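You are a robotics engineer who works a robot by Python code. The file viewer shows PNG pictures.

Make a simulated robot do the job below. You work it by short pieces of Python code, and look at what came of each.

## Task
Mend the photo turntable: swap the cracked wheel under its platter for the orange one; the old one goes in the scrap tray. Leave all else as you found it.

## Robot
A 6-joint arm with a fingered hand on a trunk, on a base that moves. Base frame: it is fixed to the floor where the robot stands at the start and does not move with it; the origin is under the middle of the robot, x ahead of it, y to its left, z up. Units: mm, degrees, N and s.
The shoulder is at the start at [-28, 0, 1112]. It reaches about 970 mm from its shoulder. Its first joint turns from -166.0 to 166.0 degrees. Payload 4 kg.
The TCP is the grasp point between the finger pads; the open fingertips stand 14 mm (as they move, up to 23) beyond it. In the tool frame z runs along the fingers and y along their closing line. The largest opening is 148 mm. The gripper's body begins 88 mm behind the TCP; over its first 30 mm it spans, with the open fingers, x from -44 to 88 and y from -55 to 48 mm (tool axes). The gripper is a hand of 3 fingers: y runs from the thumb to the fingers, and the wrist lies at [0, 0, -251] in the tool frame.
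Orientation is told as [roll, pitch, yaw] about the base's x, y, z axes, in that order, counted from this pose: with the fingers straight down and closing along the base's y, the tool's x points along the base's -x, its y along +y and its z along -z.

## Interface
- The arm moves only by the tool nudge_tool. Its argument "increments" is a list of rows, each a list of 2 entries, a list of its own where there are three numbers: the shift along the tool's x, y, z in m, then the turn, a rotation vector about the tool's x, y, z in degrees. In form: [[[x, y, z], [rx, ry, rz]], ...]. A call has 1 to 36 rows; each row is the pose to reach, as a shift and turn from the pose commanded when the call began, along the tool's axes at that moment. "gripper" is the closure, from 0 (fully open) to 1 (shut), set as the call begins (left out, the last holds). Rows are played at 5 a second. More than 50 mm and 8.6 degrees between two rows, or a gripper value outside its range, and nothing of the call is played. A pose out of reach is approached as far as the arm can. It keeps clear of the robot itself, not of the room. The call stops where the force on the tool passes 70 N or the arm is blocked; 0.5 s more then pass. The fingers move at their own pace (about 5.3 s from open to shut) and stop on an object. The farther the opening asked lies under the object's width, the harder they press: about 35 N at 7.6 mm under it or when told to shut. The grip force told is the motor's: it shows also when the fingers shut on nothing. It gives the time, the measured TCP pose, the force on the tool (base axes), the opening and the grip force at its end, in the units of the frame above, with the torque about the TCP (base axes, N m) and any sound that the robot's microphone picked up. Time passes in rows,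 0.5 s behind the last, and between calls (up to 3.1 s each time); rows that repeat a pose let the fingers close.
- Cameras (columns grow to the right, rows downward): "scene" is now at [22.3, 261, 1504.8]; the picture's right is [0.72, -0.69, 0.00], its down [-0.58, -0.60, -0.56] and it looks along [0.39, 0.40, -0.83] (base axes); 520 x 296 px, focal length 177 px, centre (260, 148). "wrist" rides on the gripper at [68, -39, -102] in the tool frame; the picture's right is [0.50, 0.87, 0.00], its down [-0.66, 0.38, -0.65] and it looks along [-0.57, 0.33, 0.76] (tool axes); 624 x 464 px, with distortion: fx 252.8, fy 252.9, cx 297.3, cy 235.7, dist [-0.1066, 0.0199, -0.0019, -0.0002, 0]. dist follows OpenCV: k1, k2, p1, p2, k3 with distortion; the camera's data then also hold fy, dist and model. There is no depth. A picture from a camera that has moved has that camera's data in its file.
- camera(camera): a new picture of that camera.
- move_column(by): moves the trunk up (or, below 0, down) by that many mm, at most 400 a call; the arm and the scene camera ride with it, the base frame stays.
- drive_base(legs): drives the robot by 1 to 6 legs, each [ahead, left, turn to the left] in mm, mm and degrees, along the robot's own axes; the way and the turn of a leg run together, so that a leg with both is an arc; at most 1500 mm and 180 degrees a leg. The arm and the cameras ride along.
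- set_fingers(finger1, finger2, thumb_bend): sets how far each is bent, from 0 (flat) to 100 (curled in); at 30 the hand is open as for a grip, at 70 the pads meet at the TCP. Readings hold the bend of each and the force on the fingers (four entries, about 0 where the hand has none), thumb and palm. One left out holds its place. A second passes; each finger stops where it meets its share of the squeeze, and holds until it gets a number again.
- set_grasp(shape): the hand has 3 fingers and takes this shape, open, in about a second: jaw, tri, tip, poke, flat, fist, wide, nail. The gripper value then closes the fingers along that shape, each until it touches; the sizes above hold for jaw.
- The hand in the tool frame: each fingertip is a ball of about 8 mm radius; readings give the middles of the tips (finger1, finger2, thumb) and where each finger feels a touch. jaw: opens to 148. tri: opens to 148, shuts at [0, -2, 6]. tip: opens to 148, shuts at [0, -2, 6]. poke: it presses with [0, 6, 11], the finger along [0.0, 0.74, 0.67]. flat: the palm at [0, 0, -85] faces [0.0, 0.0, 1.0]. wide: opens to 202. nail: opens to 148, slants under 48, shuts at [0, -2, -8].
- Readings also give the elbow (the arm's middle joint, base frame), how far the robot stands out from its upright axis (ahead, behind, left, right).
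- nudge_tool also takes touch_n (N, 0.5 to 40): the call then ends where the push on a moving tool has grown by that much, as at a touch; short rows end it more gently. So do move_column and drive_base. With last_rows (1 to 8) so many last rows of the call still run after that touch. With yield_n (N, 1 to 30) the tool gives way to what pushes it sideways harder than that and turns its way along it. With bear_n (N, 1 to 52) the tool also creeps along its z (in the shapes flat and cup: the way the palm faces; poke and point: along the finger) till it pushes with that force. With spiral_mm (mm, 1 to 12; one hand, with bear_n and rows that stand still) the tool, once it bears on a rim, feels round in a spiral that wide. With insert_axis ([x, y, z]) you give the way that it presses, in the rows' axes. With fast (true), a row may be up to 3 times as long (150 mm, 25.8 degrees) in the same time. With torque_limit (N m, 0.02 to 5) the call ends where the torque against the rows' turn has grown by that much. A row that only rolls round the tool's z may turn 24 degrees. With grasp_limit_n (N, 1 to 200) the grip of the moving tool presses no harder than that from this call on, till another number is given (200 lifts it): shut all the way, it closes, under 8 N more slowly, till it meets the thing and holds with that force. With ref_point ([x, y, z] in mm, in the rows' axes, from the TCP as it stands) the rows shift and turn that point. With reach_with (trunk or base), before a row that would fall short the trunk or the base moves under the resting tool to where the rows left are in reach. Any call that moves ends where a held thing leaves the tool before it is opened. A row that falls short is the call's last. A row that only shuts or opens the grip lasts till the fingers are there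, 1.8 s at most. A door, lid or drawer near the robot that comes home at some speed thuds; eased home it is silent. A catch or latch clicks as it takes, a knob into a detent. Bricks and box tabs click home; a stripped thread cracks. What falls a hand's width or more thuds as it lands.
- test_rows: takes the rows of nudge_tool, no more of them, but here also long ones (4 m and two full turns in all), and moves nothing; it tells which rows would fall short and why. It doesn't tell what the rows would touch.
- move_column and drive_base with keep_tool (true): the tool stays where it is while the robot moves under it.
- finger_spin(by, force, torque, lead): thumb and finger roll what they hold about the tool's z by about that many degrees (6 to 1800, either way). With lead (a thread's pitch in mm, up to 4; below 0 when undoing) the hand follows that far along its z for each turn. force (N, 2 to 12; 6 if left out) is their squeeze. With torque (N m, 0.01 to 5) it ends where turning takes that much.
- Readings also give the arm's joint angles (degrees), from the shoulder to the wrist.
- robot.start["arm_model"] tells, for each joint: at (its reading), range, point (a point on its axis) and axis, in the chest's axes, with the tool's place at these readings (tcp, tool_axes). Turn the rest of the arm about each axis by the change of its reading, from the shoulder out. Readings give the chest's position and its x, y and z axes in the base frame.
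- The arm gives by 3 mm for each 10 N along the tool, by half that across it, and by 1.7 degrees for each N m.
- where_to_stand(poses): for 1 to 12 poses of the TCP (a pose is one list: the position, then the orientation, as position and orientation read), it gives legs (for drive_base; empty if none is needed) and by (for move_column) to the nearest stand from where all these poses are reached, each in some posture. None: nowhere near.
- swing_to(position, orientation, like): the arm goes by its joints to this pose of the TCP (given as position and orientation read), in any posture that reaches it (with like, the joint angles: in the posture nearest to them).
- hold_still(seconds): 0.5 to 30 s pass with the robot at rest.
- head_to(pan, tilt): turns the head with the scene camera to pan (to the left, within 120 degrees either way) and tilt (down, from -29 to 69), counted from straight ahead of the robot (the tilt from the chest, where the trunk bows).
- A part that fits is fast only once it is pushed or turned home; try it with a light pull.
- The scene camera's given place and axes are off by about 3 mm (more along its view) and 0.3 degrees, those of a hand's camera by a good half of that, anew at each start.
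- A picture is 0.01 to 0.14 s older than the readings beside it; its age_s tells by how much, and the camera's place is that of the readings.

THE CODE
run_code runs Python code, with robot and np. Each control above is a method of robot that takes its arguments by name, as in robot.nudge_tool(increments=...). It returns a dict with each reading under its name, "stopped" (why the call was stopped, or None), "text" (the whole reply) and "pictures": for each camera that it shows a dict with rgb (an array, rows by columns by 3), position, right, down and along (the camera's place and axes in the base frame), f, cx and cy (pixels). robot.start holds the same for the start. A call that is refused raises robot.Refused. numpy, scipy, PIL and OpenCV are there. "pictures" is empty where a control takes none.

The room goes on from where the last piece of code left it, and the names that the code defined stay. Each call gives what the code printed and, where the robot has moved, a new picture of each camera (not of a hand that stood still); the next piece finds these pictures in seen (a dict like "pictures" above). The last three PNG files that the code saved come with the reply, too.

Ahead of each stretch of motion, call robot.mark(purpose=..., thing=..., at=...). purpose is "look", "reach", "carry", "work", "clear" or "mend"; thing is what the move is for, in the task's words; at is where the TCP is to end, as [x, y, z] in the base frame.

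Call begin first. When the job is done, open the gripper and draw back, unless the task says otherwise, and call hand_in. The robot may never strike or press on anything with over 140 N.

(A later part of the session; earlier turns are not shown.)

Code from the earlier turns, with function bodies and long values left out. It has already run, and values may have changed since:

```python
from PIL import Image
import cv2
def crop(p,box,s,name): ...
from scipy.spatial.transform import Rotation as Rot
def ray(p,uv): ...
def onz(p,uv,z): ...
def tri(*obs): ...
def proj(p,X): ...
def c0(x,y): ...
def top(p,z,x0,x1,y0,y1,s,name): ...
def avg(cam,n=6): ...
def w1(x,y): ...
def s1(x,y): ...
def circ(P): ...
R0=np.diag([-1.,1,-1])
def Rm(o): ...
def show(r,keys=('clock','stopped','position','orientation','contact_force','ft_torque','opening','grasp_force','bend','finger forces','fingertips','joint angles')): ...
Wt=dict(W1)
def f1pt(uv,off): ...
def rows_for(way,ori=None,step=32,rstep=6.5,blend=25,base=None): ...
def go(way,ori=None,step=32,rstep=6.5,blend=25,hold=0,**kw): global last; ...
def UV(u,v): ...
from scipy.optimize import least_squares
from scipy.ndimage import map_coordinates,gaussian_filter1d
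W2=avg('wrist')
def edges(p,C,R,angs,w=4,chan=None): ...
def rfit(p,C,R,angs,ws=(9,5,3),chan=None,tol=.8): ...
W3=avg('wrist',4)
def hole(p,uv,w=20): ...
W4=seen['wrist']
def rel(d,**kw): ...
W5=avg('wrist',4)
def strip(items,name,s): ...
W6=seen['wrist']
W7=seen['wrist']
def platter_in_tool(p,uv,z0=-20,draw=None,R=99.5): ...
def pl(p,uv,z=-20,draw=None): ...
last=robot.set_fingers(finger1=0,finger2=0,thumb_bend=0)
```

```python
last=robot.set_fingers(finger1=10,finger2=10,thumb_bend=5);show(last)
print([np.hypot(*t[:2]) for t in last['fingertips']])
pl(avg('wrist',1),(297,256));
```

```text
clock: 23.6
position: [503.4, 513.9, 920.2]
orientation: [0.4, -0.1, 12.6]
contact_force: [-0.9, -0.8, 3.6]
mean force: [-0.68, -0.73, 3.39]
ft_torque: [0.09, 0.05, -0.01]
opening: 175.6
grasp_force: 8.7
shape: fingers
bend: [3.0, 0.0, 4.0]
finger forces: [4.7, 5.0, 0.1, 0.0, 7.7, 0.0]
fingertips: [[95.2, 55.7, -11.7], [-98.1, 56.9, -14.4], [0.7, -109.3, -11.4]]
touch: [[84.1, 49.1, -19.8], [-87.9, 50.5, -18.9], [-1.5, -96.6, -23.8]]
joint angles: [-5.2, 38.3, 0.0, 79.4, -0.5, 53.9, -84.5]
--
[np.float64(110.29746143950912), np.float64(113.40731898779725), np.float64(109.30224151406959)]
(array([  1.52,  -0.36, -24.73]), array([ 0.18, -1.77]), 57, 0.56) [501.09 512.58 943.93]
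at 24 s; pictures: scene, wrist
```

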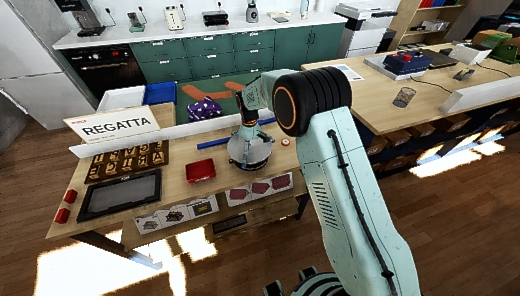

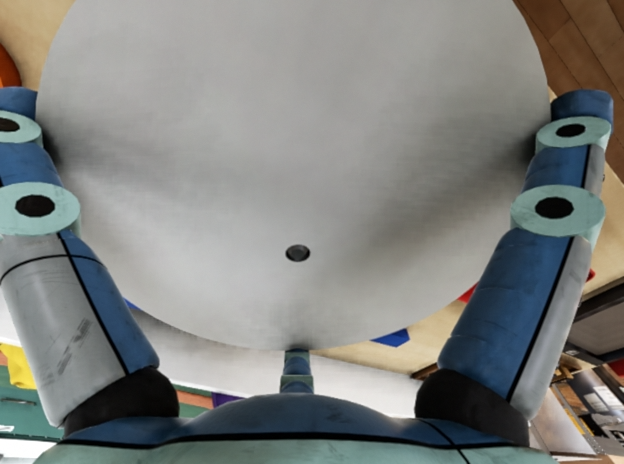

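```python
last=robot.set_fingers(finger1=16,finger2=20,thumb_bend=5);show(last)
print([np.hypot(*t[:2]) for t in last['fingertips']])
pl(avg('wrist',1),(297,256));
robot.mark(purpose='carry',thing='platter',at=[521,190,880])
rel([0,0,8],step=3,hold=2);
pl(avg('wrist',1),(297,250));
```

```text
clock: 24.9
position: [503.2, 514.3, 920.4]
orientation: [0.4, -0.1, 12.7]
contact_force: [-0.5, 1.9, 2.6]
mean force: [-0.53, 0.69, 4.56]
ft_torque: [0.08, 0.04, -0.01]
opening: 174.8
grasp_force: 9.5
shape: fingers
bend: [5.0, 1.0, 3.0]
finger forces: [7.0, 6.3, 0.1, 0.0, 4.9, 0.0]
fingertips: [[94.4, 54.5, -11.4], [-97.2, 56.6, -14.4], [0.2, -108.7, -12.2]]
touch: [[84.1, 49.7, -20.3], [-87.1, 51.0, -18.9], [-1.0, -98.7, -24.3]]
joint angles: [-5.2, 38.3, 0.0, 79.4, -0.5, 54.0, -84.5]
--
[np.float64(109.00279812922236), np.float64(112.47844237897323), np.float64(108.70018399248458)]
(array([  1.45,  -0.67, -24.53]), array([ 0.15, -1.66]), 55, 0.57) [501.04 512.8  943.88]
clock: 26.4
position: [500.2, 516.1, 927.7]
orientation: [0.1, -0.1, 12.7]
contact_force: [-2.2, 2.4, 2.0]
mean force: [-0.77, 3.55, 0.48]
ft_torque: [-0.03, -0.06, 0.02]
opening: 171.1
grasp_force: 4.4
shape: fingers
bend: [9.0, 5.0, 2.0]
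finger forces: [4.3, 4.0, 0.0, 0.1, 0.5, 0.0]
fingertips: [[91.7, 53.6, -7.8], [-95.7, 53.8, -11.3], [0.2, -108.7, -12.2]]
touch: [[81.9, 46.9, -14.1], [-86.3, 49.1, -14.2], [-1.4, -100.9, -14.8]]
joint angles: [-5.4, 37.6, 0.0, 79.4, -0.8, 54.7, -84.1]
joints allow a turn about the tool's z of: [250.0, -80.0]
--
(array([  0.98,  -3.57, -18.05]), array([ 0.19, -0.16]), 58, 0.51) [500.01 510.62 944.69]
at 26 s; pictures: scene, wrist
```

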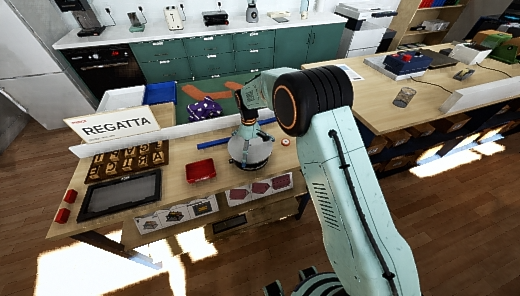

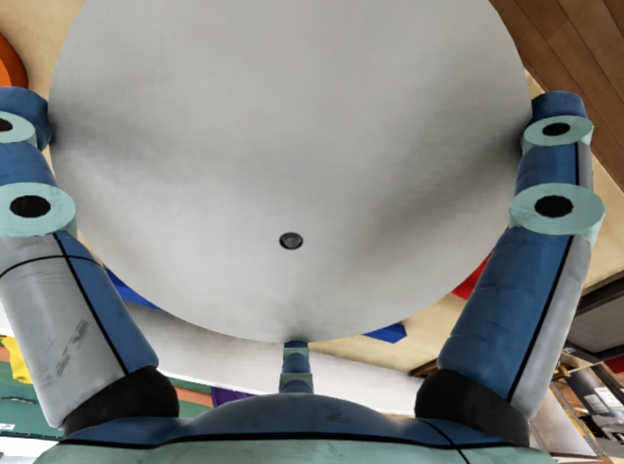

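```python
robot.mark(purpose='mend',thing='platter',at=[502,515,925])
rel([1,-.5,-2.5],step=3,grasp_limit_n=200);
last=robot.set_fingers(finger1=26,finger2=26,thumb_bend=10);show(last)
print([np.hypot(*t[:2]) for t in last['fingertips']])
pl(avg('wrist',1),(295,245));
```

```text
clock: 27.3
position: [501.1, 514.8, 927.7]
orientation: [0.0, -0.2, 12.7]
contact_force: [-1.9, 4.1, 6.0]
ft_torque: [-0.07, -0.12, 0.03]
opening: 171.4
grasp_force: 6.6
shape: fingers
bend: [8.0, 5.0, 8.0]
finger forces: [5.5, 6.1, 0.0, 0.0, 2.6, 0.1]
fingertips: [[91.7, 52.6, -9.5], [-95.7, 53.8, -11.3], [-0.4, -109.6, -11.3]]
touch: [[83.4, 48.5, -16.0], [-86.9, 49.1, -15.5], [-1.2, -100.1, -12.6]]
joint angles: [-5.4, 37.7, 0.0, 79.3, -1.0, 54.6, -84.0]
joints allow a turn about the tool's z of: [250.0, -80.0]
--
clock: 28.1
position: [503.4, 511.9, 927.4]
orientation: [0.0, -0.1, 12.6]
contact_force: [-2.0, -2.7, 8.2]
mean force: [-1.33, 0.38, 7.19]
ft_torque: [-0.13, -0.09, -0.05]
opening: 168.4
grasp_force: 17.4
shape: fingers
bend: [7.0, 4.0, 5.0]
finger forces: [9.6, 9.1, 0.1, 0.0, 15.7, 0.1]
fingertips: [[91.9, 54.8, -9.4], [-94.1, 56.0, -11.6], [0.3, -104.2, -8.3]]
touch: [[83.1, 49.3, -14.4], [-86.5, 51.4, -14.0], [-1.5, -97.2, -12.0]]
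joint angles: [-5.3, 37.7, 0.0, 79.1, -1.0, 54.9, -84.1]
--
[np.float64(106.99836447348156), np.float64(109.50255704776943), np.float64(104.20043186090929)]
(array([  1.45,  -0.38, -17.1 ]), array([0.16, 1.05]), 58, 0.48) [500.   511.49 944.25]
at 28 s; pictures: scene, wrist
```

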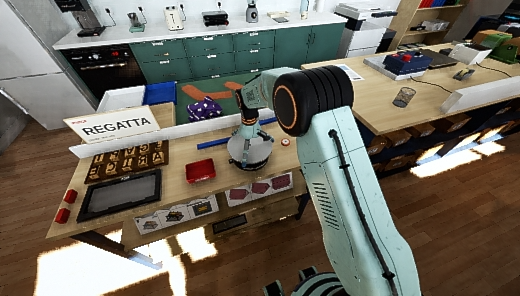

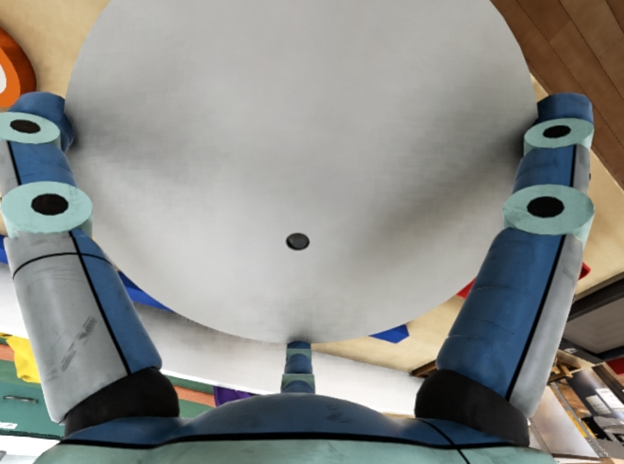

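```python
robot.mark(purpose='carry',thing='platter',at=[521,190,880])
rel([-.7,-1,8],step=2,hold=2);
pl(avg('wrist',1),(297,245));
```

```text
clock: 30.0
position: [501.8, 510.4, 930.4]
orientation: [0.2, -0.1, 12.6]
contact_force: [-0.8, -2.4, 0.3]
mean force: [-0.84, -2.13, -0.01]
ft_torque: [0.02, -0.05, 0.01]
opening: 165.8
grasp_force: 13.3
shape: fingers
bend: [9.0, 7.0, 5.0]
finger forces: [7.8, 5.9, 0.1, 0.0, 12.7, 0.0]
fingertips: [[90.2, 55.4, -8.4], [-93.2, 55.5, -10.0], [0.6, -101.9, -5.2]]
touch: [[84.1, 49.4, -11.5], [-89.0, 52.7, -6.8], [-1.4, -95.0, -10.5]]
joint angles: [-5.1, 37.2, 0.0, 79.3, -0.7, 55.2, -84.5]
joints allow a turn about the tool's z of: [250.0, -80.0]
--
(array([  1.02,   1.49, -12.9 ]), array([ 1.69, -0.18]), 63, 0.33) [500.75 513.64 944.96]
at 30 s; pictures: scene, wrist
```

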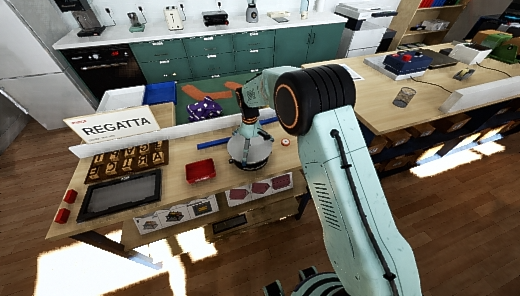

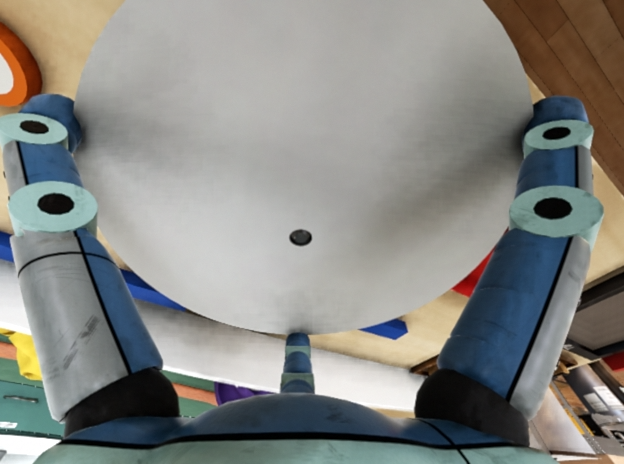

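```python
AM=robot.start['arm_model']
def fk(q,r=None):
    r=r or last
    T=np.eye(4)
    for i in range(7):
        a=np.array(AM['axis'][i],float)
        if not a.any(): continue
        Rr=Rot.from_rotvec(a/np.linalg.norm(a)*np.radians(q[i]-AM['at'][i])).as_matrix();p=np.array(AM['point'][i]);M=np.eye(4);M[:3,:3]=Rr;M[:3,3]=p-Rr@p;T=T@M
    Cx=np.array(r['chest axes']).T
    return np.array(r['chest position'])+Cx@(T[:3,:3]@AM['tcp']+T[:3,3]),Cx@T[:3,:3]@np.array(AM['tool_axes']).T
def ik(p,Rg,q0):
    def res(q):
        a,b=fk(q);return np.r_[a-p,Rot.from_matrix(Rg.T@b).as_rotvec()*300,(q-q0)*1e-3]
    s=least_squares(res,np.array(q0,float));return s.x,np.linalg.norm(s.fun[:6])
def ori_of(Rg): return Rot.from_matrix(Rg@R0).as_euler('xyz',degrees=True)
def side(az,up=0,thumb_below=True):
    a,e=np.radians([az,up]);z=np.array([np.cos(a)*np.cos(e),np.sin(a)*np.cos(e),np.sin(e)]);x=np.array([-np.sin(a),np.cos(a),0])*(1 if thumb_below else -1)
    return np.c_[x,np.cross(z,x),z]
print(fk(last['joint angles'])[0])
PC=np.array([502.5,514,938.])
for tb in (True,False):
  for az in (13,18):
    Rg=side(az,0,tb)
    for d in (150,95):
        p=PC-d*Rg[:,2];print(tb,az,d,p,ori_of(Rg),ik(p,Rg,np.array([-5,50,0,135,0,-90,5 if tb else -170.])))
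for az in (13,0,-15,-25):
    Rg=side(az);p=np.r_[UV(70,70),890]-95*Rg[:,2];print(az,p,ik(p,Rg,np.array([40,50,0,125,0,-90,5.])))
Rg=side(18);p=PC-150*Rg[:,2]
print(robot.test_rows(increments=rows_for([[500,512,1000],[380,470,1000],p],ori_of(Rg)))['text'])
```

```text
[501.72 511.04 932.4 ]
True 13 150 [356.34 480.26 938.  ] [ 90.   0. -77.] (array([ -13.56,   54.13,    0.  ,  148.6 ,   15.25, -120.33,    5.85]), np.float64(1.4828783060040712e-05))
True 13 95 [409.93 492.63 938.  ] [ 90.   0. -77.] (array([ -11.01,   50.43,   -0.  ,  141.19,   11.27, -109.69,    2.23]), np.float64(8.622584469792652e-06))
True 18 150 [359.84 467.65 938.  ] [ 90.   0. -72.] (array([  -4.71,   54.33,    0.  ,  149.18,   -0.73, -121.75,   -1.07]), np.float64(1.2623130994436916e-05))
True 18 95 [412.15 484.64 938.  ] [ 90.   0. -72.] (array([  -4.84,   50.44,   -0.  ,  141.64,   -0.54, -110.32,   -0.89]), np.float64(7.255711191289842e-06))
False 13 150 [356.34 480.26 938.  ] [-90.   0. 103.] (array([ -13.55,   54.14,   -0.  ,  148.6 ,   15.24, -120.34, -174.16]), np.float64(1.3962401742052524e-05))
False 13 95 [409.93 492.63 938.  ] [-90.   0. 103.] (array([ -11.  ,   50.44,   -0.  ,  141.19,   11.26, -109.69, -177.77]), np.float64(8.262016138614972e-06))
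False 18 150 [359.84 467.65 938.  ] [-90.   0. 108.] (array([  -4.7 ,   54.34,    0.  ,  149.18,   -0.75, -121.76, -181.08]), np.float64(1.3010633248027082e-05))
False 18 95 [412.15 484.64 938.  ] [-90.   0. 108.] (array([  -4.83,   50.45,   -0.  ,  141.63,   -0.55, -110.32, -180.89]), np.float64(7.572376438804109e-06))
13 [428.46 168.96 890.  ] (array([  49.23,   59.8 ,   -0.  ,  125.01,  -50.16, -101.38,   -3.78]), np.float64(1.7510186414770664e-05))
0 [426.03 190.33 890.  ] (array([  38.37,   59.95,   -0.  ,  132.86,  -26.93, -109.58,   -4.  ]), np.float64(1.2705191539954295e-05))
-15 [429.27 214.92 890.  ] (array([  21.1 ,   59.53,    0.  ,  135.65,    7.36, -112.39,    5.8 ]), np.float64(1.1366018626005758e-05))
-25 [434.93 230.48 890.  ] (array([   9.99,   58.3 ,   -0.  ,  133.4 ,   29.17, -106.82,   10.78]), np.float64(1.8112971661018415e-05))
would fall short: row 11, 12, 13, 14, 15, 16, 17, 18, 19, 20 (row 11: joint 6 at its end (1 is at the shoulder); short by 3.0 mm and 1.0 degrees; no clear posture reaches the last pose from here; it does with the base -71.0 mm ahead and 71.0 to the left; it does with the tool turned by [0.0, 0.0, 15.0] degrees about the base axes; with reach_with the robot looks for a place from which the rows are in reach)
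fingertips at the last pose, as now bent (base frame): [[324.0, 553.0, 994.0], [380.0, 378.0, 995.0], [355.0, 467.0, 838.0]]
at 30 s; pictures: scene, wrist
```

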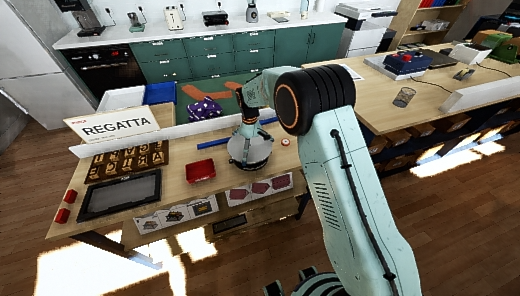

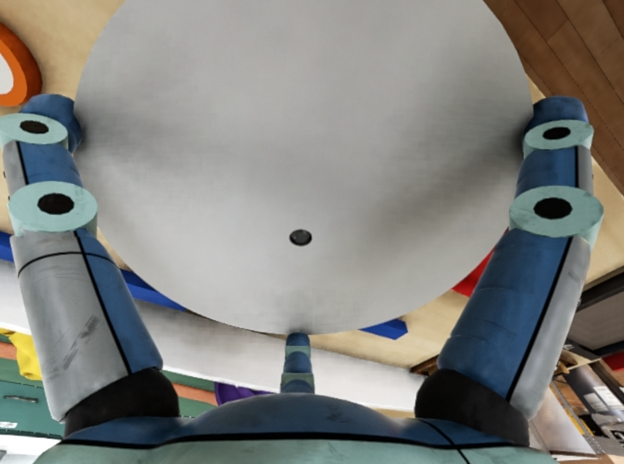

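```python
for az in (35,45,55):
    for up in (0,10):
        Rg=side(az,up)
        for d,dz in ((160,0),(95,0),(95,80)):
            p=PC-d*side(az)[:,2]+[0,0,dz];print(az,up,d,dz,ik(p,Rg,np.array([25,50,0,130,-50,-90,0.]))[0])
q0,_=ik(np.array([480,495,990.]),Rm([0,0,12.7]),np.array(last['joint angles']))
Rg=side(48);p=PC-175*Rg[:,2]+[0,0,0];q1,_=ik(p,Rg,np.array([25,50,0,130,-50,-90,0.]));print(q0,q1,p)
def toUV(P): P=np.atleast_2d(P);d=P[:,:2]-[468.6,106.4];return np.c_[d@[.974,.225],d@[-.225,.974],P[:,2]]
for t in np.linspace(0,1,11):
    a,b=fk(q0+(q1-q0)*t);print(round(t,1),a,b[:,2],'r',round(np.linalg.norm(a[:2]-PC[:2])),'thumb',a+b@[0,-45,6],'cam',a+b@[80,-46,-102])
```

```text
35 0 160 0 [  22.61   51.89    0.    143.76  -47.75 -108.48  -14.79]
35 0 95 0 [  14.15   49.47    0.    136.64  -37.3  -102.53   -6.89]
35 0 95 80 [ 14.68  34.09   0.   142.62 -36.96 -95.02  -1.17]
35 10 160 0 [  21.53   59.8    -0.    138.56  -50.66 -120.08  -18.1 ]
35 10 95 0 [  13.47   57.09    0.    131.75  -38.64 -114.65   -9.07]
35 10 95 80 [  13.97   42.58    0.    139.26  -37.41 -109.1    -4.46]
45 0 160 0 [ 30.94  50.2   -0.   134.88 -64.15 -99.23  -9.05]
45 0 95 0 [ 21.52  49.25  -0.   129.7  -53.98 -96.37  -3.59]
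45 0 95 80 [ 22.22  35.15  -0.   135.19 -54.21 -91.37   3.43]
45 10 160 0 [  29.78   57.73    0.    130.27  -65.59 -110.43  -12.23]
45 10 95 0 [  20.67   56.54   -0.    125.19  -54.48 -107.96   -6.08]
45 10 95 80 [  21.33   42.9     0.    132.19  -53.59 -104.08   -0.49]
55 0 160 0 [ 34.91  50.47  -0.   123.63 -76.95 -94.8    0.18]
55 0 95 0 [ 25.95  50.12   0.   120.55 -67.88 -92.64   3.09]
55 0 95 80 [ 26.68  37.36   0.   125.62 -68.43 -89.93  10.29]
55 10 160 0 [  33.85   57.43   -0.    119.52  -76.61 -105.38   -2.7 ]
55 10 95 0 [  25.09   56.97    0.    116.4   -67.06 -103.56    0.57]
55 10 95 80 [  25.78   44.33    0.    122.97  -66.5  -101.27    6.33]
[ -4.36  29.31  -0.    83.57  -0.75  58.87 -85.29] [ 34.87  50.31   0.   132.49 -70.78 -97.68  -7.47] [385.4  383.95 938.  ]
0.0 [480. 495. 990.] [ 0.  0. -1.] r 29 thumb [489.89 451.1  984.  ] cam [ 412.08  432.54 1092.  ]
0.1 [522.54 442.94 946.84] [ 0.17 -0.05 -0.98] r 74 thumb [527.91 397.94 944.13] cam [ 431.14  394.17 1037.31]
0.2 [553.62 398.2  912.65] [ 0.32 -0.07 -0.94] r 127 thumb [555.84 352.9  910.64] cam [445.12 357.4  986.7 ]
0.3 [572.27 365.24 885.2 ] [ 0.46 -0.05 -0.89] r 164 thumb [572.97 320.01 881.36] cam [452.5  326.45 940.61]
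0.4 [577.69 346.05 863.2 ] [ 0.56  0.02 -0.83] r 184 thumb [578.42 301.37 855.2 ] cam [451.61 304.86 899.59]
0.5 [569.49 340.34 847.06] [ 0.64  0.14 -0.76] r 186 thumb [571.4  297.28 832.83] cam [440.93 294.86 865.01]
0.6 [548.15 345.84 838.91] [ 0.68  0.29 -0.67] r 174 thumb [551.77 306.31 816.88] cam [419.61 296.9  839.45]
0.7 [515.5  358.61 841.91] [ 0.7   0.44 -0.56] r 156 thumb [520.59 325.39 811.39] cam [388.01 309.35 826.47]
0.8 [474.76 373.37 859.03] [ 0.69  0.59 -0.42] r 143 thumb [480.49 349.78 820.66] cam [348.12 328.37 829.78]
0.9 [430.05 383.95 891.56] [ 0.68  0.7  -0.23] r 149 thumb [435.33 373.23 847.77] cam [303.35 348.16 851.75]
1.0 [385.4  383.95 938.  ] [ 0.67  0.74 -0.  ] r 175 thumb [389.42 388.41 893.  ] cam [257.71 361.69 892.  ]
at 30 s; pictures: none, as the robot has not moved
```

```python
robot.mark(purpose='mend',thing='platter',at=[385,384,938])
last=robot.set_fingers(finger1=0,finger2=0,thumb_bend=0);show(last)
go([[502,513,965]],step=20);
def poly(P,blend=40):
    P=[np.array(w,float) for w in P];pts=[P[0]]
    for i in range(1,len(P)-1):
        a,bb,c=P[i-1],P[i],P[i+1];la,lc=np.linalg.norm(a-bb),np.linalg.norm(c-bb)
        k=min(blend,la*.5,lc*.5);A=bb+(a-bb)/la*k;C=bb+(c-bb)/lc*k
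        pts+=[(1-t)**2*A+2*t*(1-t)*bb+t*t*C for t in np.linspace(0,1,12)]
    pts=np.array(pts+[P[-1]]);s=np.r_[0,np.cumsum(np.linalg.norm(np.diff(pts,axis=0),axis=1))]
    return lambda t:np.array([np.interp(t*s[-1],s,pts[:,j]) for j in range(3)])
def flip_rows(way,Rg,qg,n=28,down=False,verbose=True):
    q0=np.array(last['joint angles'],float);pf,Rf=fk(q0);p0=np.array(last['position'],float)
    path=poly([p0]+list(way));q1,_=ik(path(1)+pf-p0,Rg,np.array(qg,float))
    w=np.array([min(1,(i+1)/3,(n-i)/3) for i in range(n)]);f=np.cumsum(w)/w.sum()
    rows=[];q=q0.copy();Rp=Rf;pp=pf
    for t in f:
        qq=q0+(q1-q0)*t
        s=np.clip(t/.55,0,1) if down else np.clip((t-.45)/.55,0,1)
        s=.5*s+.5*s*s*(3-2*s)
        qq[4]=q0[4]+(q1[4]-q0[4])*s
        def res(x):
            qq[[0,1,3]]=x;return fk(qq)[0]-pf+p0-path(t)
        qq[[0,1,3]]=least_squares(res,q[[0,1,3]]).x;q=qq.copy();a,b=fk(q)
        rows.append([(Rf.T@(a-pf)/1000).tolist(),Rot.from_matrix(Rf.T@b).as_rotvec(degrees=True).tolist()])
        if verbose: print(q.round(),a.round(),round(np.degrees(Rot.from_matrix(Rp.T@b).magnitude()),1),'cam',(a+b@[80,-46,-102]).round())
        Rp=b
    return rows
AZ=48
rows=flip_rows([[495,505,1005],[400,410,1005],[385,384,938]],side(AZ),[35,50,0,132,-70,-97,-7],n=24)
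print(robot.test_rows(increments=rows)['text'])
pl(avg('wrist',1),(297,196),20);
```

```text
clock: 31.3
position: [501.7, 511.4, 930.8]
orientation: [0.2, 0.0, 12.7]
contact_force: [-0.4, -0.5, 0.4]
mean force: [-0.06, -0.78, 0.15]
ft_torque: [0.01, 0.0, -0.04]
opening: 179.3
grasp_force: 0.0
shape: fingers
bend: [0.0, 0.0, 1.0]
finger forces: [0.0, 0.0, 0.0, 0.0, 0.0, 0.1]
fingertips: [[98.1, 57.4, -14.1], [-98.8, 57.2, -14.4], [0.4, -110.4, -14.2]]
joint angles: [-5.1, 37.3, 0.0, 79.1, -0.7, 55.4, -84.5]
--
clock: 32.4
position: [503.1, 513.8, 965.5]
orientation: [0.2, -0.1, 12.6]
contact_force: [-0.2, -0.2, 0.4]
ft_torque: [0.01, -0.03, -0.03]
opening: 180.1
grasp_force: 0.1
shape: fingers
bend: [0.0, 0.0, 0.0]
finger forces: [0.0, 0.0, 0.1, 0.0, 0.0, 0.0]
fingertips: [[98.1, 57.4, -14.1], [-97.8, 56.6, -13.7], [0.8, -112.4, -14.6]]
joint angles: [-5.3, 35.0, 0.0, 77.3, -0.7, 59.4, -84.3]
joints allow a turn about the tool's z of: [250.0, -80.0]
--
[ -5.  34.   0.  79.  -1.  57. -83.] [503. 513. 970.] 2.1 cam [ 431.  451. 1069.]
[ -5.  31.   0.  84.  -1.  52. -81.] [501. 511. 977.] 4.2 cam [ 421.  450. 1070.]
[ -5.  27.   0.  90.  -1.  45. -77.] [499. 509. 987.] 6.3 cam [ 408.  450. 1071.]
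[ -5.  23.   0.  96.  -1.  38. -74.] [496. 505. 996.] 6.3 cam [ 395.  450. 1071.]
[ -4.  19.   0. 102.  -1.  31. -70.] [ 490.  500. 1003.] 6.0 cam [ 380.  448. 1068.]
[ -4.  16.   0. 107.  -1.  24. -67.] [ 483.  492. 1006.] 5.8 cam [ 366.  445. 1061.]
[ -3.  14.   0. 113.  -1.  17. -63.] [ 475.  485. 1006.] 5.6 cam [ 353.  443. 1052.]
[ -3.  12.   0. 118.  -1.   9. -60.] [ 468.  477. 1006.] 5.6 cam [ 340.  441. 1043.]
[ -2.  10.   0. 123.  -1.   2. -56.] [ 460.  470. 1006.] 5.5 cam [ 329.  440. 1034.]
[ -2.   9.   0. 128.  -1.  -5. -53.] [ 453.  462. 1006.] 5.5 cam [ 318.  439. 1025.]
[ -1.   8.   0. 132.  -1. -12. -49.] [ 445.  454. 1006.] 5.2 cam [ 309.  437. 1017.]
[  0.   8.   0. 136.  -5. -19. -46.] [ 437.  447. 1006.] 3.7 cam [ 301.  430. 1009.]
[  2.   8.   0. 140. -10. -26. -42.] [ 430.  439. 1006.] 3.6 cam [ 294.  421. 1001.]
[  5.   8.   0. 143. -15. -33. -39.] [ 422.  432. 1006.] 3.6 cam [287. 411. 993.]
[  8.   9.   0. 145. -22. -41. -35.] [ 415.  424. 1004.] 3.7 cam [281. 401. 985.]
[ 13.  11.   0. 147. -29. -48. -32.] [ 408.  417. 1000.] 4.0 cam [275. 391. 977.]
[ 17.  14.   0. 148. -36. -55. -28.] [402. 410. 994.] 4.7 cam [270. 382. 967.]
[ 22.  18.   0. 147. -43. -62. -25.] [398. 404. 987.] 5.7 cam [267. 374. 956.]
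[ 26.  24.   0. 146. -50. -69. -21.] [394. 399. 978.] 6.8 cam [264. 369. 944.]
[ 29.  30.   0. 144. -57. -76. -18.] [392. 395. 968.] 7.8 cam [263. 365. 932.]
[ 32.  36.   0. 140. -63. -83. -14.] [390. 391. 958.] 8.5 cam [261. 363. 919.]
[ 34.  43.   0. 137. -67. -91. -11.] [387. 388. 949.] 9.0 cam [259. 361. 906.]
[ 35.  48.   0. 134. -70. -95.  -9.] [386. 385. 942.] 6.1 cam [258. 361. 897.]
[ 35.  50.   0. 133. -71. -98.  -7.] [385. 384. 939.] 3.0 cam [258. 361. 893.]
would fall short: row 17, 18 (row 17: joint 3 at its end (1 is at the shoulder); short by 9.0 mm and 4.0 degrees; another posture of the arm reaches the last pose; with reach_with the robot looks for a place from which the rows are in reach)
fingertips at the last pose, as now bent (base frame): [[302.0, 439.0, 996.0], [448.0, 308.0, 995.0], [375.0, 372.0, 827.0]]
(array([ 3.6 , -1.52, 20.82]), array([-0.09, -0.21]), 72, 0.15) [499.47 511.28 945.52]
at 32 s; pictures: scene, wrist
```

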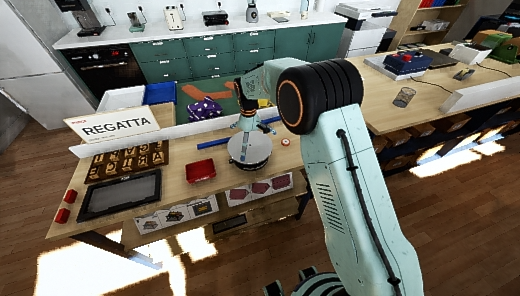

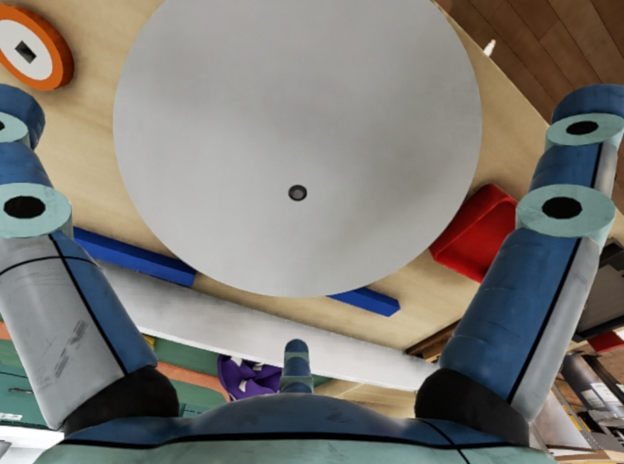

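```python
rows=flip_rows([[497,505,1020],[425,395,1015],[392,388,938]],side(AZ),[35,50,0,132,-70,-97,-7],n=28,verbose=False)
print(robot.test_rows(increments=rows)['text'])
def clear(rows,rad):
    p0=np.array(last['position']);Ra=Rm(last['orientation']);Rp=np.eye(3)
    for i,(d,rv) in enumerate(rows):
        Rr=Rot.from_rotvec(rv,degrees=True).as_matrix();a=p0+Ra@np.array(d)*1000;b=Ra@Rr;r_=rad((i+1)*.2)
        T=np.array([a+b@[r_*np.cos(x),r_*np.sin(x),6 if r_<82 else 6-(r_-82)*.6] for x in np.radians([30,150,270])]+[a+b@[80,-46,-102]])
        dd=np.hypot(np.maximum(0,np.linalg.norm(T[:,:2]-PC[:2],axis=1)-100),np.maximum(0,T[:,2]-945))
        print(i,a.round(),dd.round(),T[:,2].min().round(),round(np.degrees(Rot.from_matrix(Rp.T@Rr).magnitude()),1));Rp=Rr
clear(rows,lambda t:max(40,112-12*t))
```

```text
every row is in reach
fingertips at the last pose, as now bent (base frame): [[309.0, 443.0, 996.0], [455.0, 312.0, 995.0], [382.0, 376.0, 827.0]]
0 [503. 513. 969.] [ 33.  38.  35. 123.] 977.0 1.8
1 [502. 512. 975.] [ 34.  47.  39. 125.] 978.0 3.6
2 [501. 511. 985.] [ 36.  63.  44. 127.] 980.0 5.4
3 [500. 509. 994.] [ 38.  78.  49. 129.] 983.0 5.5
4 [ 498.  507. 1003.] [ 42.  93.  54. 130.] 987.0 5.4
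5 [ 495.  502. 1011.] [ 46. 106.  57. 131.] 991.0 5.4
6 [ 491.  495. 1016.] [ 48. 115.  58. 131.] 993.0 5.2
7 [ 485.  487. 1019.] [ 49. 120.  57. 130.] 994.0 5.0
8 [ 480.  479. 1019.] [ 48. 122.  55. 128.] 993.0 4.9
9 [ 475.  471. 1018.] [ 47. 124.  54. 126.] 989.0 4.8
10 [ 469.  463. 1018.] [ 47. 124.  54. 125.] 984.0 4.8
11 [ 464.  455. 1018.] [ 48. 125.  54. 125.] 979.0 4.7
12 [ 459.  447. 1017.] [ 49. 125.  57. 125.] 975.0 4.2
13 [ 453.  439. 1017.] [ 49. 126.  61. 127.] 974.0 3.1
14 [ 448.  430. 1016.] [ 49. 126.  66. 131.] 973.0 3.0
15 [ 443.  422. 1016.] [ 50. 126.  70. 135.] 971.0 2.9
16 [ 437.  415. 1014.] [ 49. 124.  74. 141.] 969.0 2.9
17 [ 431.  408. 1010.] [ 49. 120.  77. 146.] 964.0 3.1
18 [ 426.  402. 1005.] [ 48. 115.  79. 152.] 958.0 3.5
19 [420. 397. 999.] [ 49. 109.  79. 158.] 950.0 4.1
20 [415. 394. 991.] [ 50. 101.  78. 163.] 941.0 4.8
21 [411. 392. 982.] [ 52.  93.  76. 167.] 932.0 5.6
22 [407. 391. 973.] [ 54.  86.  73. 170.] 922.0 6.4
23 [403. 390. 965.] [ 57.  79.  69. 174.] 913.0 7.0
24 [400. 390. 956.] [ 60.  73.  66. 176.] 904.0 7.4
25 [396. 389. 947.] [ 64.  70.  63. 179.] 897.0 7.7
26 [393. 388. 941.] [ 67.  69.  62. 180.] 893.0 5.2
27 [392. 388. 938.] [ 67.  68.  62. 180.] 892.0 2.6
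at 32 s; pictures: scene, wrist
```

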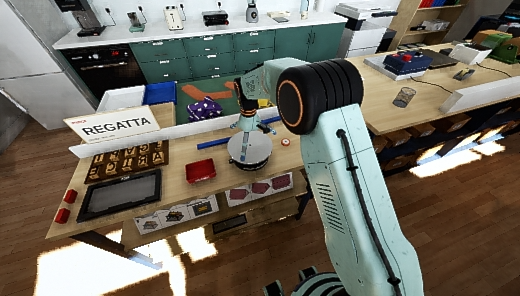

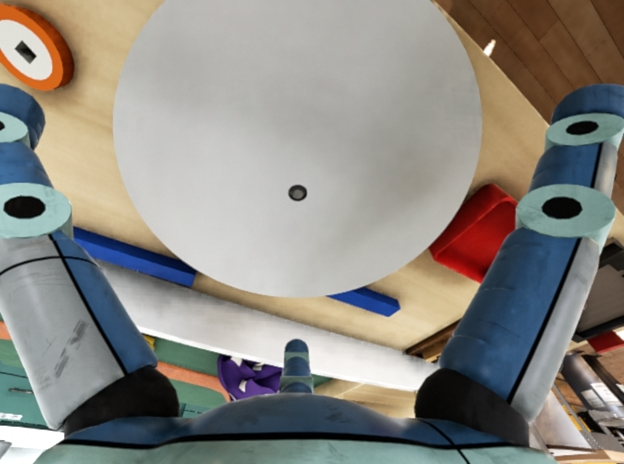

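```python
W8=avg('wrist',3)
robot.mark(purpose='reach',thing='platter',at=[438,442,942])
last=robot.nudge_tool(increments=rows,gripper=0.65);show(last)
```

```text
clock: 38.5
position: [392.5, 386.7, 939.3]
orientation: [90.0, -0.2, -42.0]
contact_force: [0.0, -0.7, -0.6]
ft_torque: [0.01, -0.01, -0.01]
opening: 51.6
grasp_force: 0.1
shape: jaw
bend: [56.0, 56.0, 56.0]
finger forces: [0.1, 0.0, 0.1, 0.0, 0.1, 0.0]
fingertips: [[28.8, 16.1, 5.9], [-29.4, 16.9, 4.8], [-0.1, -34.0, 6.4]]
joint angles: [34.1, 49.9, 0.0, 131.8, -69.8, -97.4, -6.6]
joints allow a turn about the tool's z of: [170.0, -160.0]
--
at 38 s; pictures: scene, wrist
```

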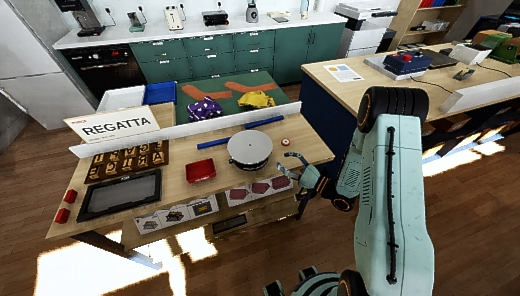

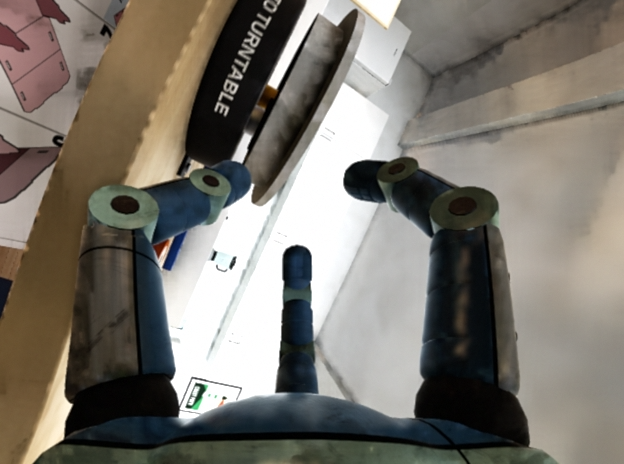

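```python
def fix(p):
    q=dict(p);q['position']=np.array(p['position'])+3.5*np.array(p['along']);return q
W9=avg('wrist',4);S9=avg('scene',6)
def elev(p,C,name,hw=130,z0=840,z1=990,s=5):
    n=C[:2]-p['position'][:2];D=np.linalg.norm(n);n/=D;rt=np.array([n[1],-n[0]])
    a,z=np.meshgrid(np.arange(-hw,hw,1/s),np.arange(z1,z0,-1/s))
    P=np.c_[C[:2]+a.ravel()[:,None]*rt,z.ravel()]
    uv=(proj(p,P)-.5).astype(np.float32).reshape(*a.shape,2);im=cv2.remap(p['rgb'],uv[...,0],uv[...,1],cv2.INTER_CUBIC)
    im=(255*(im/255.)**.6).astype(np.uint8)
    for zz in range(int(z0),int(z1),10):
        r=int((z1-zz)*s);cv2.line(im,(0,r),(15,r),(0,255,0));cv2.putText(im,str(zz),(16,r+4),0,.4,(0,160,0))
    cv2.line(im,(hw*s,0),(hw*s,20),(255,0,0))
    Image.fromarray(im).save(name);print('dist',D,'cam',p['position'])
elev(fix(W9),PC,'a.png')
```

```text
dist 275.41545397134576 cam [276.74 356.25 900.06]
at 38 s; pictures: a.png
```

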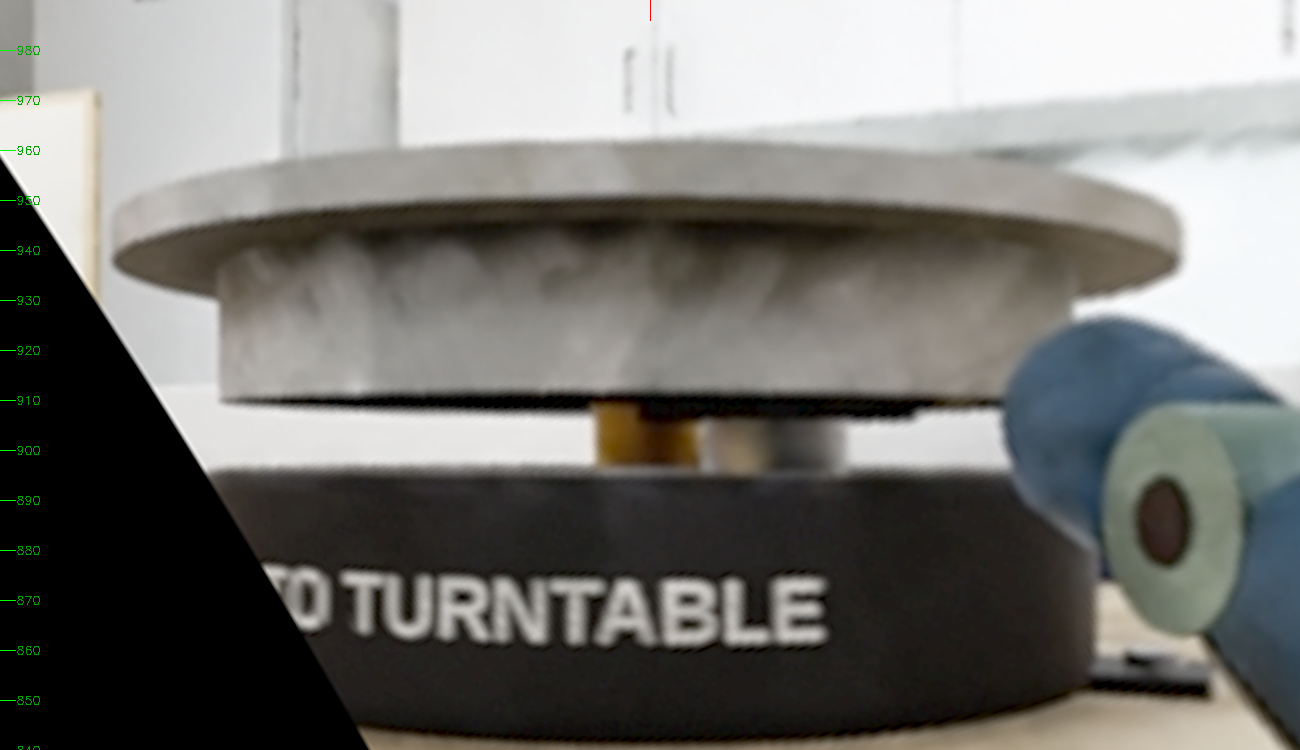

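```python
print(f1pt((462,206),10),f1pt((396,169),9))
last=robot.set_fingers(finger1=84,finger2=42,thumb_bend=42);show(last)
```

```text
[ 61.06 -43.62] [51.4 -9. ]
clock: 39.4
position: [392.7, 386.6, 939.3]
orientation: [90.0, -0.3, -42.0]
contact_force: [0.2, -0.1, 0.7]
mean force: [0.11, -0.01, 0.28]
ft_torque: [-0.03, -0.01, 0.02]
opening: 43.7
grasp_force: 0.0
shape: fingers
bend: [81.0, 42.0, 43.0]
finger forces: [0.0, 0.0, 0.0, 0.0, 0.0, 0.0]
fingertips: [[-6.9, -4.1, -12.7], [-52.2, 29.8, 5.8], [0.6, -58.9, 5.0]]
joint angles: [34.0, 49.9, 0.0, 131.8, -69.8, -97.3, -6.7]
--
at 39 s; pictures: scene, wrist
```

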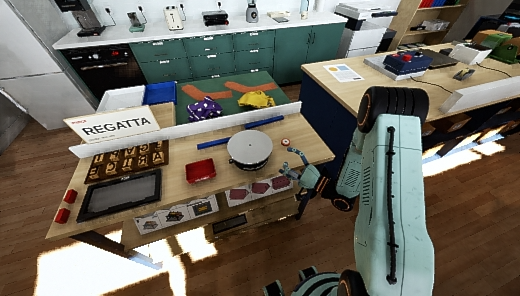

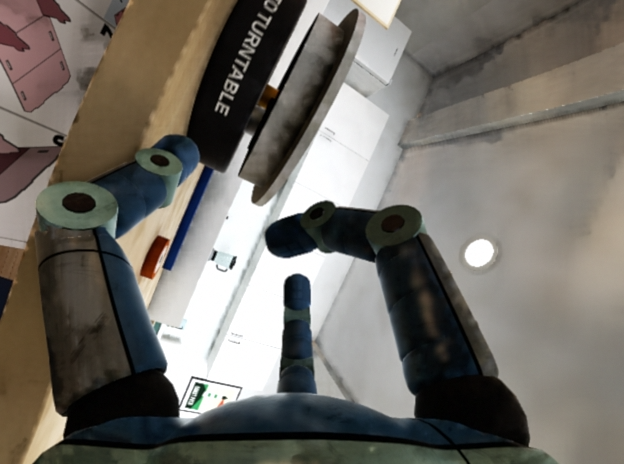

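```python
print(f1pt((393,224),10),f1pt((317,212),9),f1pt((284,238),0))
def lever(az,up=0,roll=0): return side(az,up)@Rot.from_euler('z',60+roll,degrees=True).as_matrix()
def dirv(az): return np.array([np.cos(np.radians(az)),np.sin(np.radians(az)),0])
robot.mark(purpose='reach',thing='platter',at=[454,460,960])
last=robot.set_fingers(finger1=72,finger2=36,thumb_bend=36);show(last)
p=np.r_[PC[:2],953]-102*dirv(AZ)
print(robot.test_rows(increments=rows_for([p],ori_of(lever(AZ))))['text'])
go([p],ori_of(lever(AZ)));
def tips(r=None):
    r=r or last;return np.array(r['position'])+np.array(r['fingertips'])@Rm(r['orientation']).T
T=tips();print(T,np.linalg.norm(T[:,:2]-PC[:2],axis=1))
```

```text
[ 41.23 -39.52] [ 15.12 -13.59] [-7.37 -8.79]
clock: 40.5
position: [392.6, 386.6, 939.3]
orientation: [90.0, -0.3, -42.0]
contact_force: [-1.6, -0.5, -0.4]
mean force: [-0.05, 0.14, -0.02]
ft_torque: [0.0, 0.02, 0.01]
opening: 57.9
grasp_force: 0.0
shape: fingers
bend: [72.0, 36.0, 39.0]
finger forces: [0.1, 0.0, 0.0, 0.1, 0.0, 0.1]
fingertips: [[4.2, 1.9, 3.0], [-61.0, 34.6, 6.5], [-0.4, -71.3, 6.4]]
joint angles: [34.0, 49.9, 0.0, 131.8, -69.8, -97.3, -6.7]
--
every row is in reach
fingertips at the last pose, as now bent (base frame): [[435.0, 441.0, 957.0], [483.0, 403.0, 916.0], [391.0, 485.0, 917.0]]
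clock: 43.3
position: [432.8, 439.9, 952.0]
orientation: [89.7, 60.2, -42.3]
contact_force: [-0.2, 0.0, -0.4]
ft_torque: [0.01, -0.01, 0.03]
opening: 58.9
grasp_force: 0.1
shape: fingers
bend: [72.0, 36.0, 38.0]
finger forces: [0.0, 0.0, 0.0, 0.1, 0.0, 0.0]
fingertips: [[4.2, 1.9, 3.0], [-60.8, 34.7, 6.0], [0.3, -71.7, 5.6]]
joint angles: [24.1, 46.8, 0.0, 129.2, -59.3, -94.6, 58.7]
joints allow a turn about the tool's z of: [110.0, -230.0]
--
[[434.49 442.43 956.58]
 [481.56 403.89 916.47]
 [390.17 485.76 916.61]] [ 98.73 112.08 115.83]
at 43 s; pictures: scene, wrist
```

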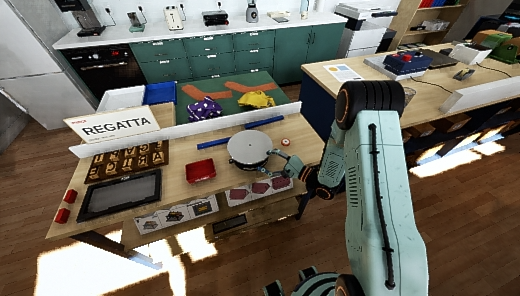

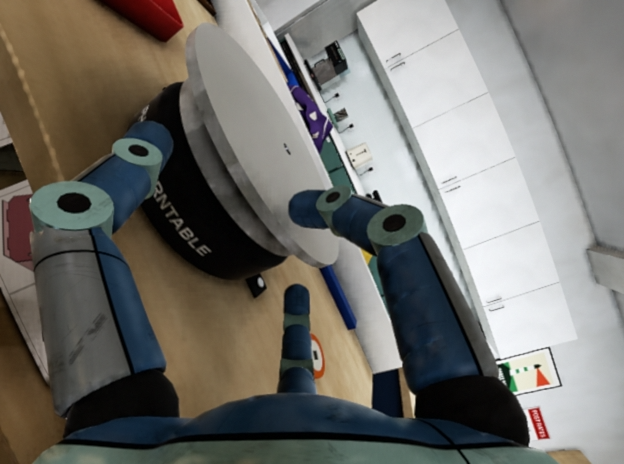

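```python
W10=avg('wrist',4)
def ring(x,R,dz,angs):
    Rr=Rot.from_rotvec([x[3],x[4],0],degrees=True).as_matrix();a=np.radians(angs)
    return x[:3]+np.c_[R*np.cos(a),R*np.sin(a),np.full(len(a),dz)]@Rr.T
def overlay(p,x,name,box=(100,0,420,320),s=4):
    im=np.array(Image.fromarray(p['rgb']).crop(box).resize(((box[2]-box[0])*s,(box[3]-box[1])*s),Image.BICUBIC))
    for R,dz,c in ((99.7,0,(255,0,0)),(99.7,-8,(0,255,0)),(82,-32,(255,255,0)),(5.5,0,(255,0,0))):
        for q in proj(p,ring(np.array(x,float),R,dz,np.arange(0,360,5 if R>10 else 45))): cv2.circle(im,tuple(((q-box[:2])*s).astype(int)),1,c,-1)
    Image.fromarray(im).save(name)
overlay(fix(W10),[502.5,514,941,0,0],'a.png')
print(tri((fix(W10),(287,149.5)),(fix(W8),hole(W8,(297,193)))),tri((W10,(287,149.5)),(W8,hole(W8,(297,193)))))
```

```text
(array([501.53, 514.41, 941.18]), [0.9, 0.9]) (array([500.53, 514.33, 941.72]), [1.5, 1.5])
at 43 s; pictures: a.png
```

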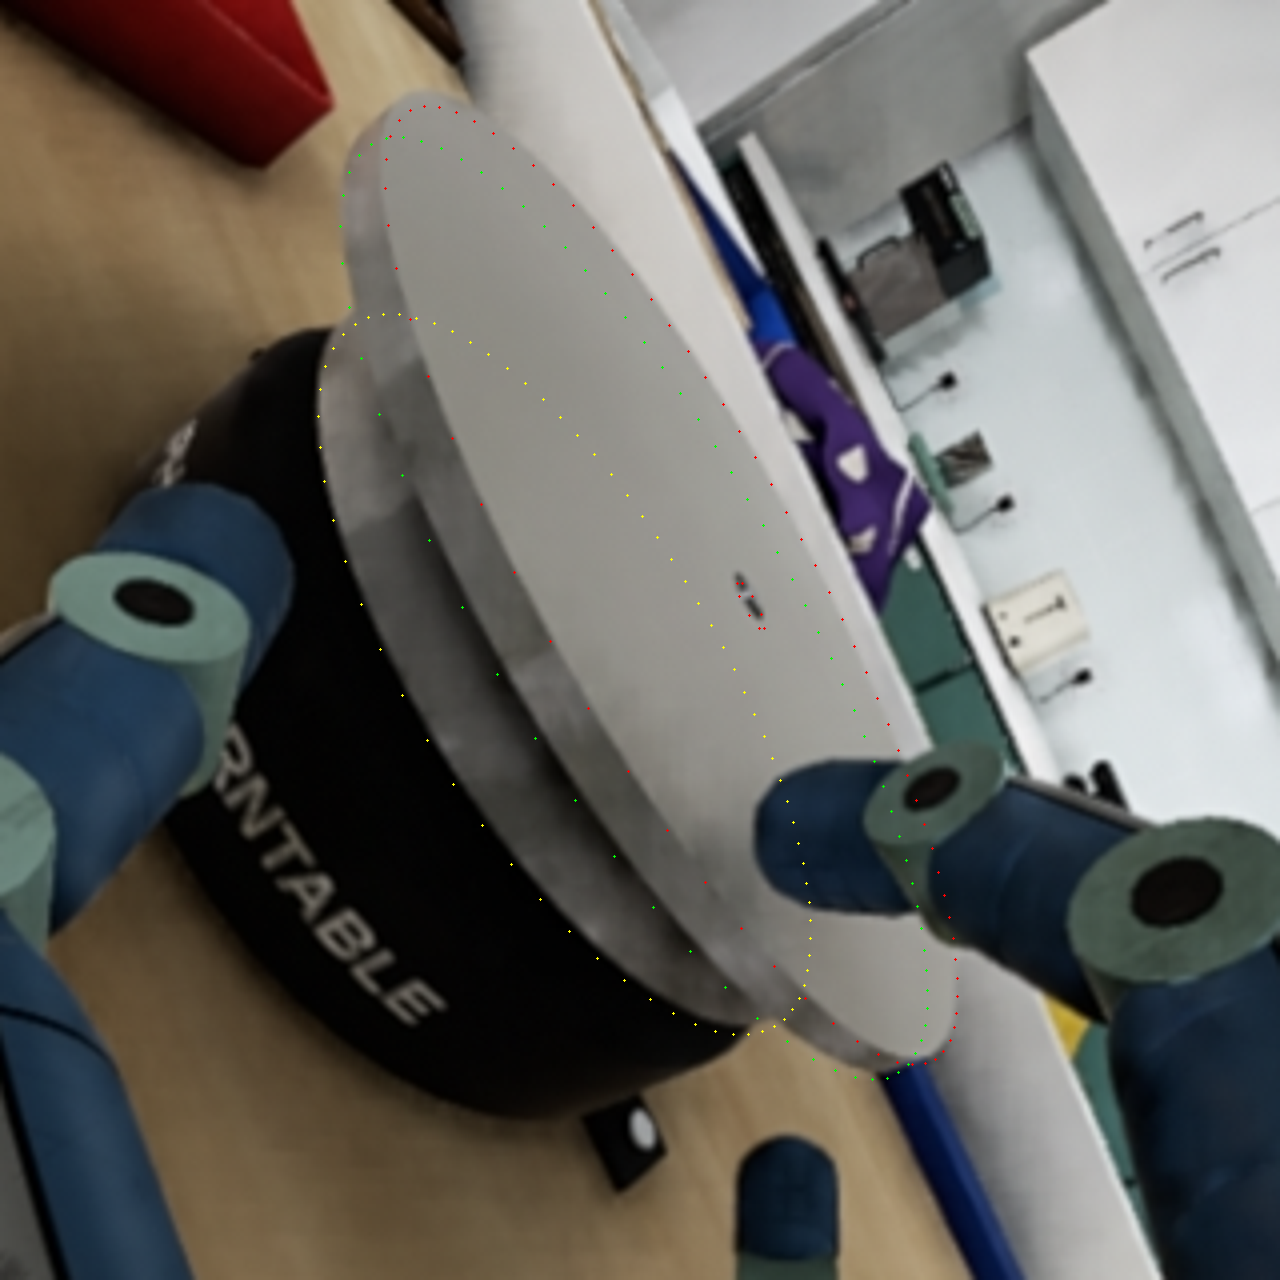

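```python
def fitplat(p,x0,ws=(8,5,3,2.5)):
    x=np.array(x0,float);im=(p['rgb'].astype(float)/255)**.7*255
    for w in ws:
        d=p['position'][:2]-x[:2];a0=np.degrees(np.arctan2(d[1],d[0]));obs=[]
        for R,dz,angs in ((99.7,0,a0+np.arange(-180,180,3.)),(99.7,-7.7,a0+np.arange(-50,51,2.5)),(82,-32,a0+np.arange(-45,46,2.))):
            Q=proj(p,ring(x,R,dz,angs));Q2=proj(p,ring(x,R,dz,angs+.1));N=(Q2-Q)[:,::-1]*[1,-1];N/=np.linalg.norm(N,axis=1)[:,None]
            E=[];G=[]
            for q,n in zip(Q,N):
                ss=np.arange(-w,w,.1);pp=q+ss[:,None]*n
                v=np.array([map_coordinates(im[...,c],[pp[:,1]-.5,pp[:,0]-.5],order=1,mode='nearest') for c in range(3)])
                g=np.linalg.norm(gaussian_filter1d(v,5,axis=1,order=1),axis=0);E.append(pp[g.argmax()]);G.append(min(1,g.max()/1.5)*(0<q[0]<im.shape[1] and 0<q[1]<im.shape[0]))
            obs.append((R,dz,angs,N,np.array(E),np.array(G)))
        f=lambda x:np.concatenate([((proj(p,ring(x,R,dz,a))-E)*N).sum(1)*G for R,dz,a,N,E,G in obs])
        s=least_squares(f,x,loss='cauchy',f_scale=w/6);x=s.x
    return x,round(float(np.median(abs(s.fun))),2)
X10,e=fitplat(fix(W10),[501.5,515,941.5,0,0]);print(X10,e)
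PC=np.array([501.5,514.7,941.5])
p=np.r_[PC[:2],956]-73*dirv(AZ)
go([p,p+[0,0,4.5]],ori_of(lever(AZ)),step=5,blend=3,touch_n=2.5);
T=tips();print(T,np.linalg.norm(T[:,:2]-PC[:2],axis=1))
W11=avg('wrist',3);X11,e=fitplat(fix(W11),X10);print(X11,e);overlay(fix(W11),X11,'a.png')
```

```text
[501.72 515.72 941.58   0.12   0.25] 0.2
clock: 45.5
position: [452.7, 458.6, 959.8]
orientation: [89.8, 60.0, -42.3]
contact_force: [-0.1, 0.2, -0.7]
ft_torque: [0.0, 0.04, -0.02]
opening: 58.9
grasp_force: 0.1
shape: fingers
bend: [72.0, 36.0, 38.0]
finger forces: [0.0, 0.0, 0.1, 0.0, 0.1, 0.0]
fingertips: [[4.2, 1.9, 3.0], [-60.8, 34.7, 6.0], [0.3, -71.7, 5.6]]
joint angles: [20.6, 45.2, 0.0, 127.4, -55.5, -92.5, 61.4]
joints allow a turn about the tool's z of: [110.0, -230.0]
--
[[454.38 461.14 964.38]
 [501.52 422.46 924.49]
 [410.25 504.46 924.2 ]] [71.34 92.24 91.82]
[501.63 514.77 941.01   0.05   0.16] 0.31
at 46 s; pictures: scene, wrist, a.png
```

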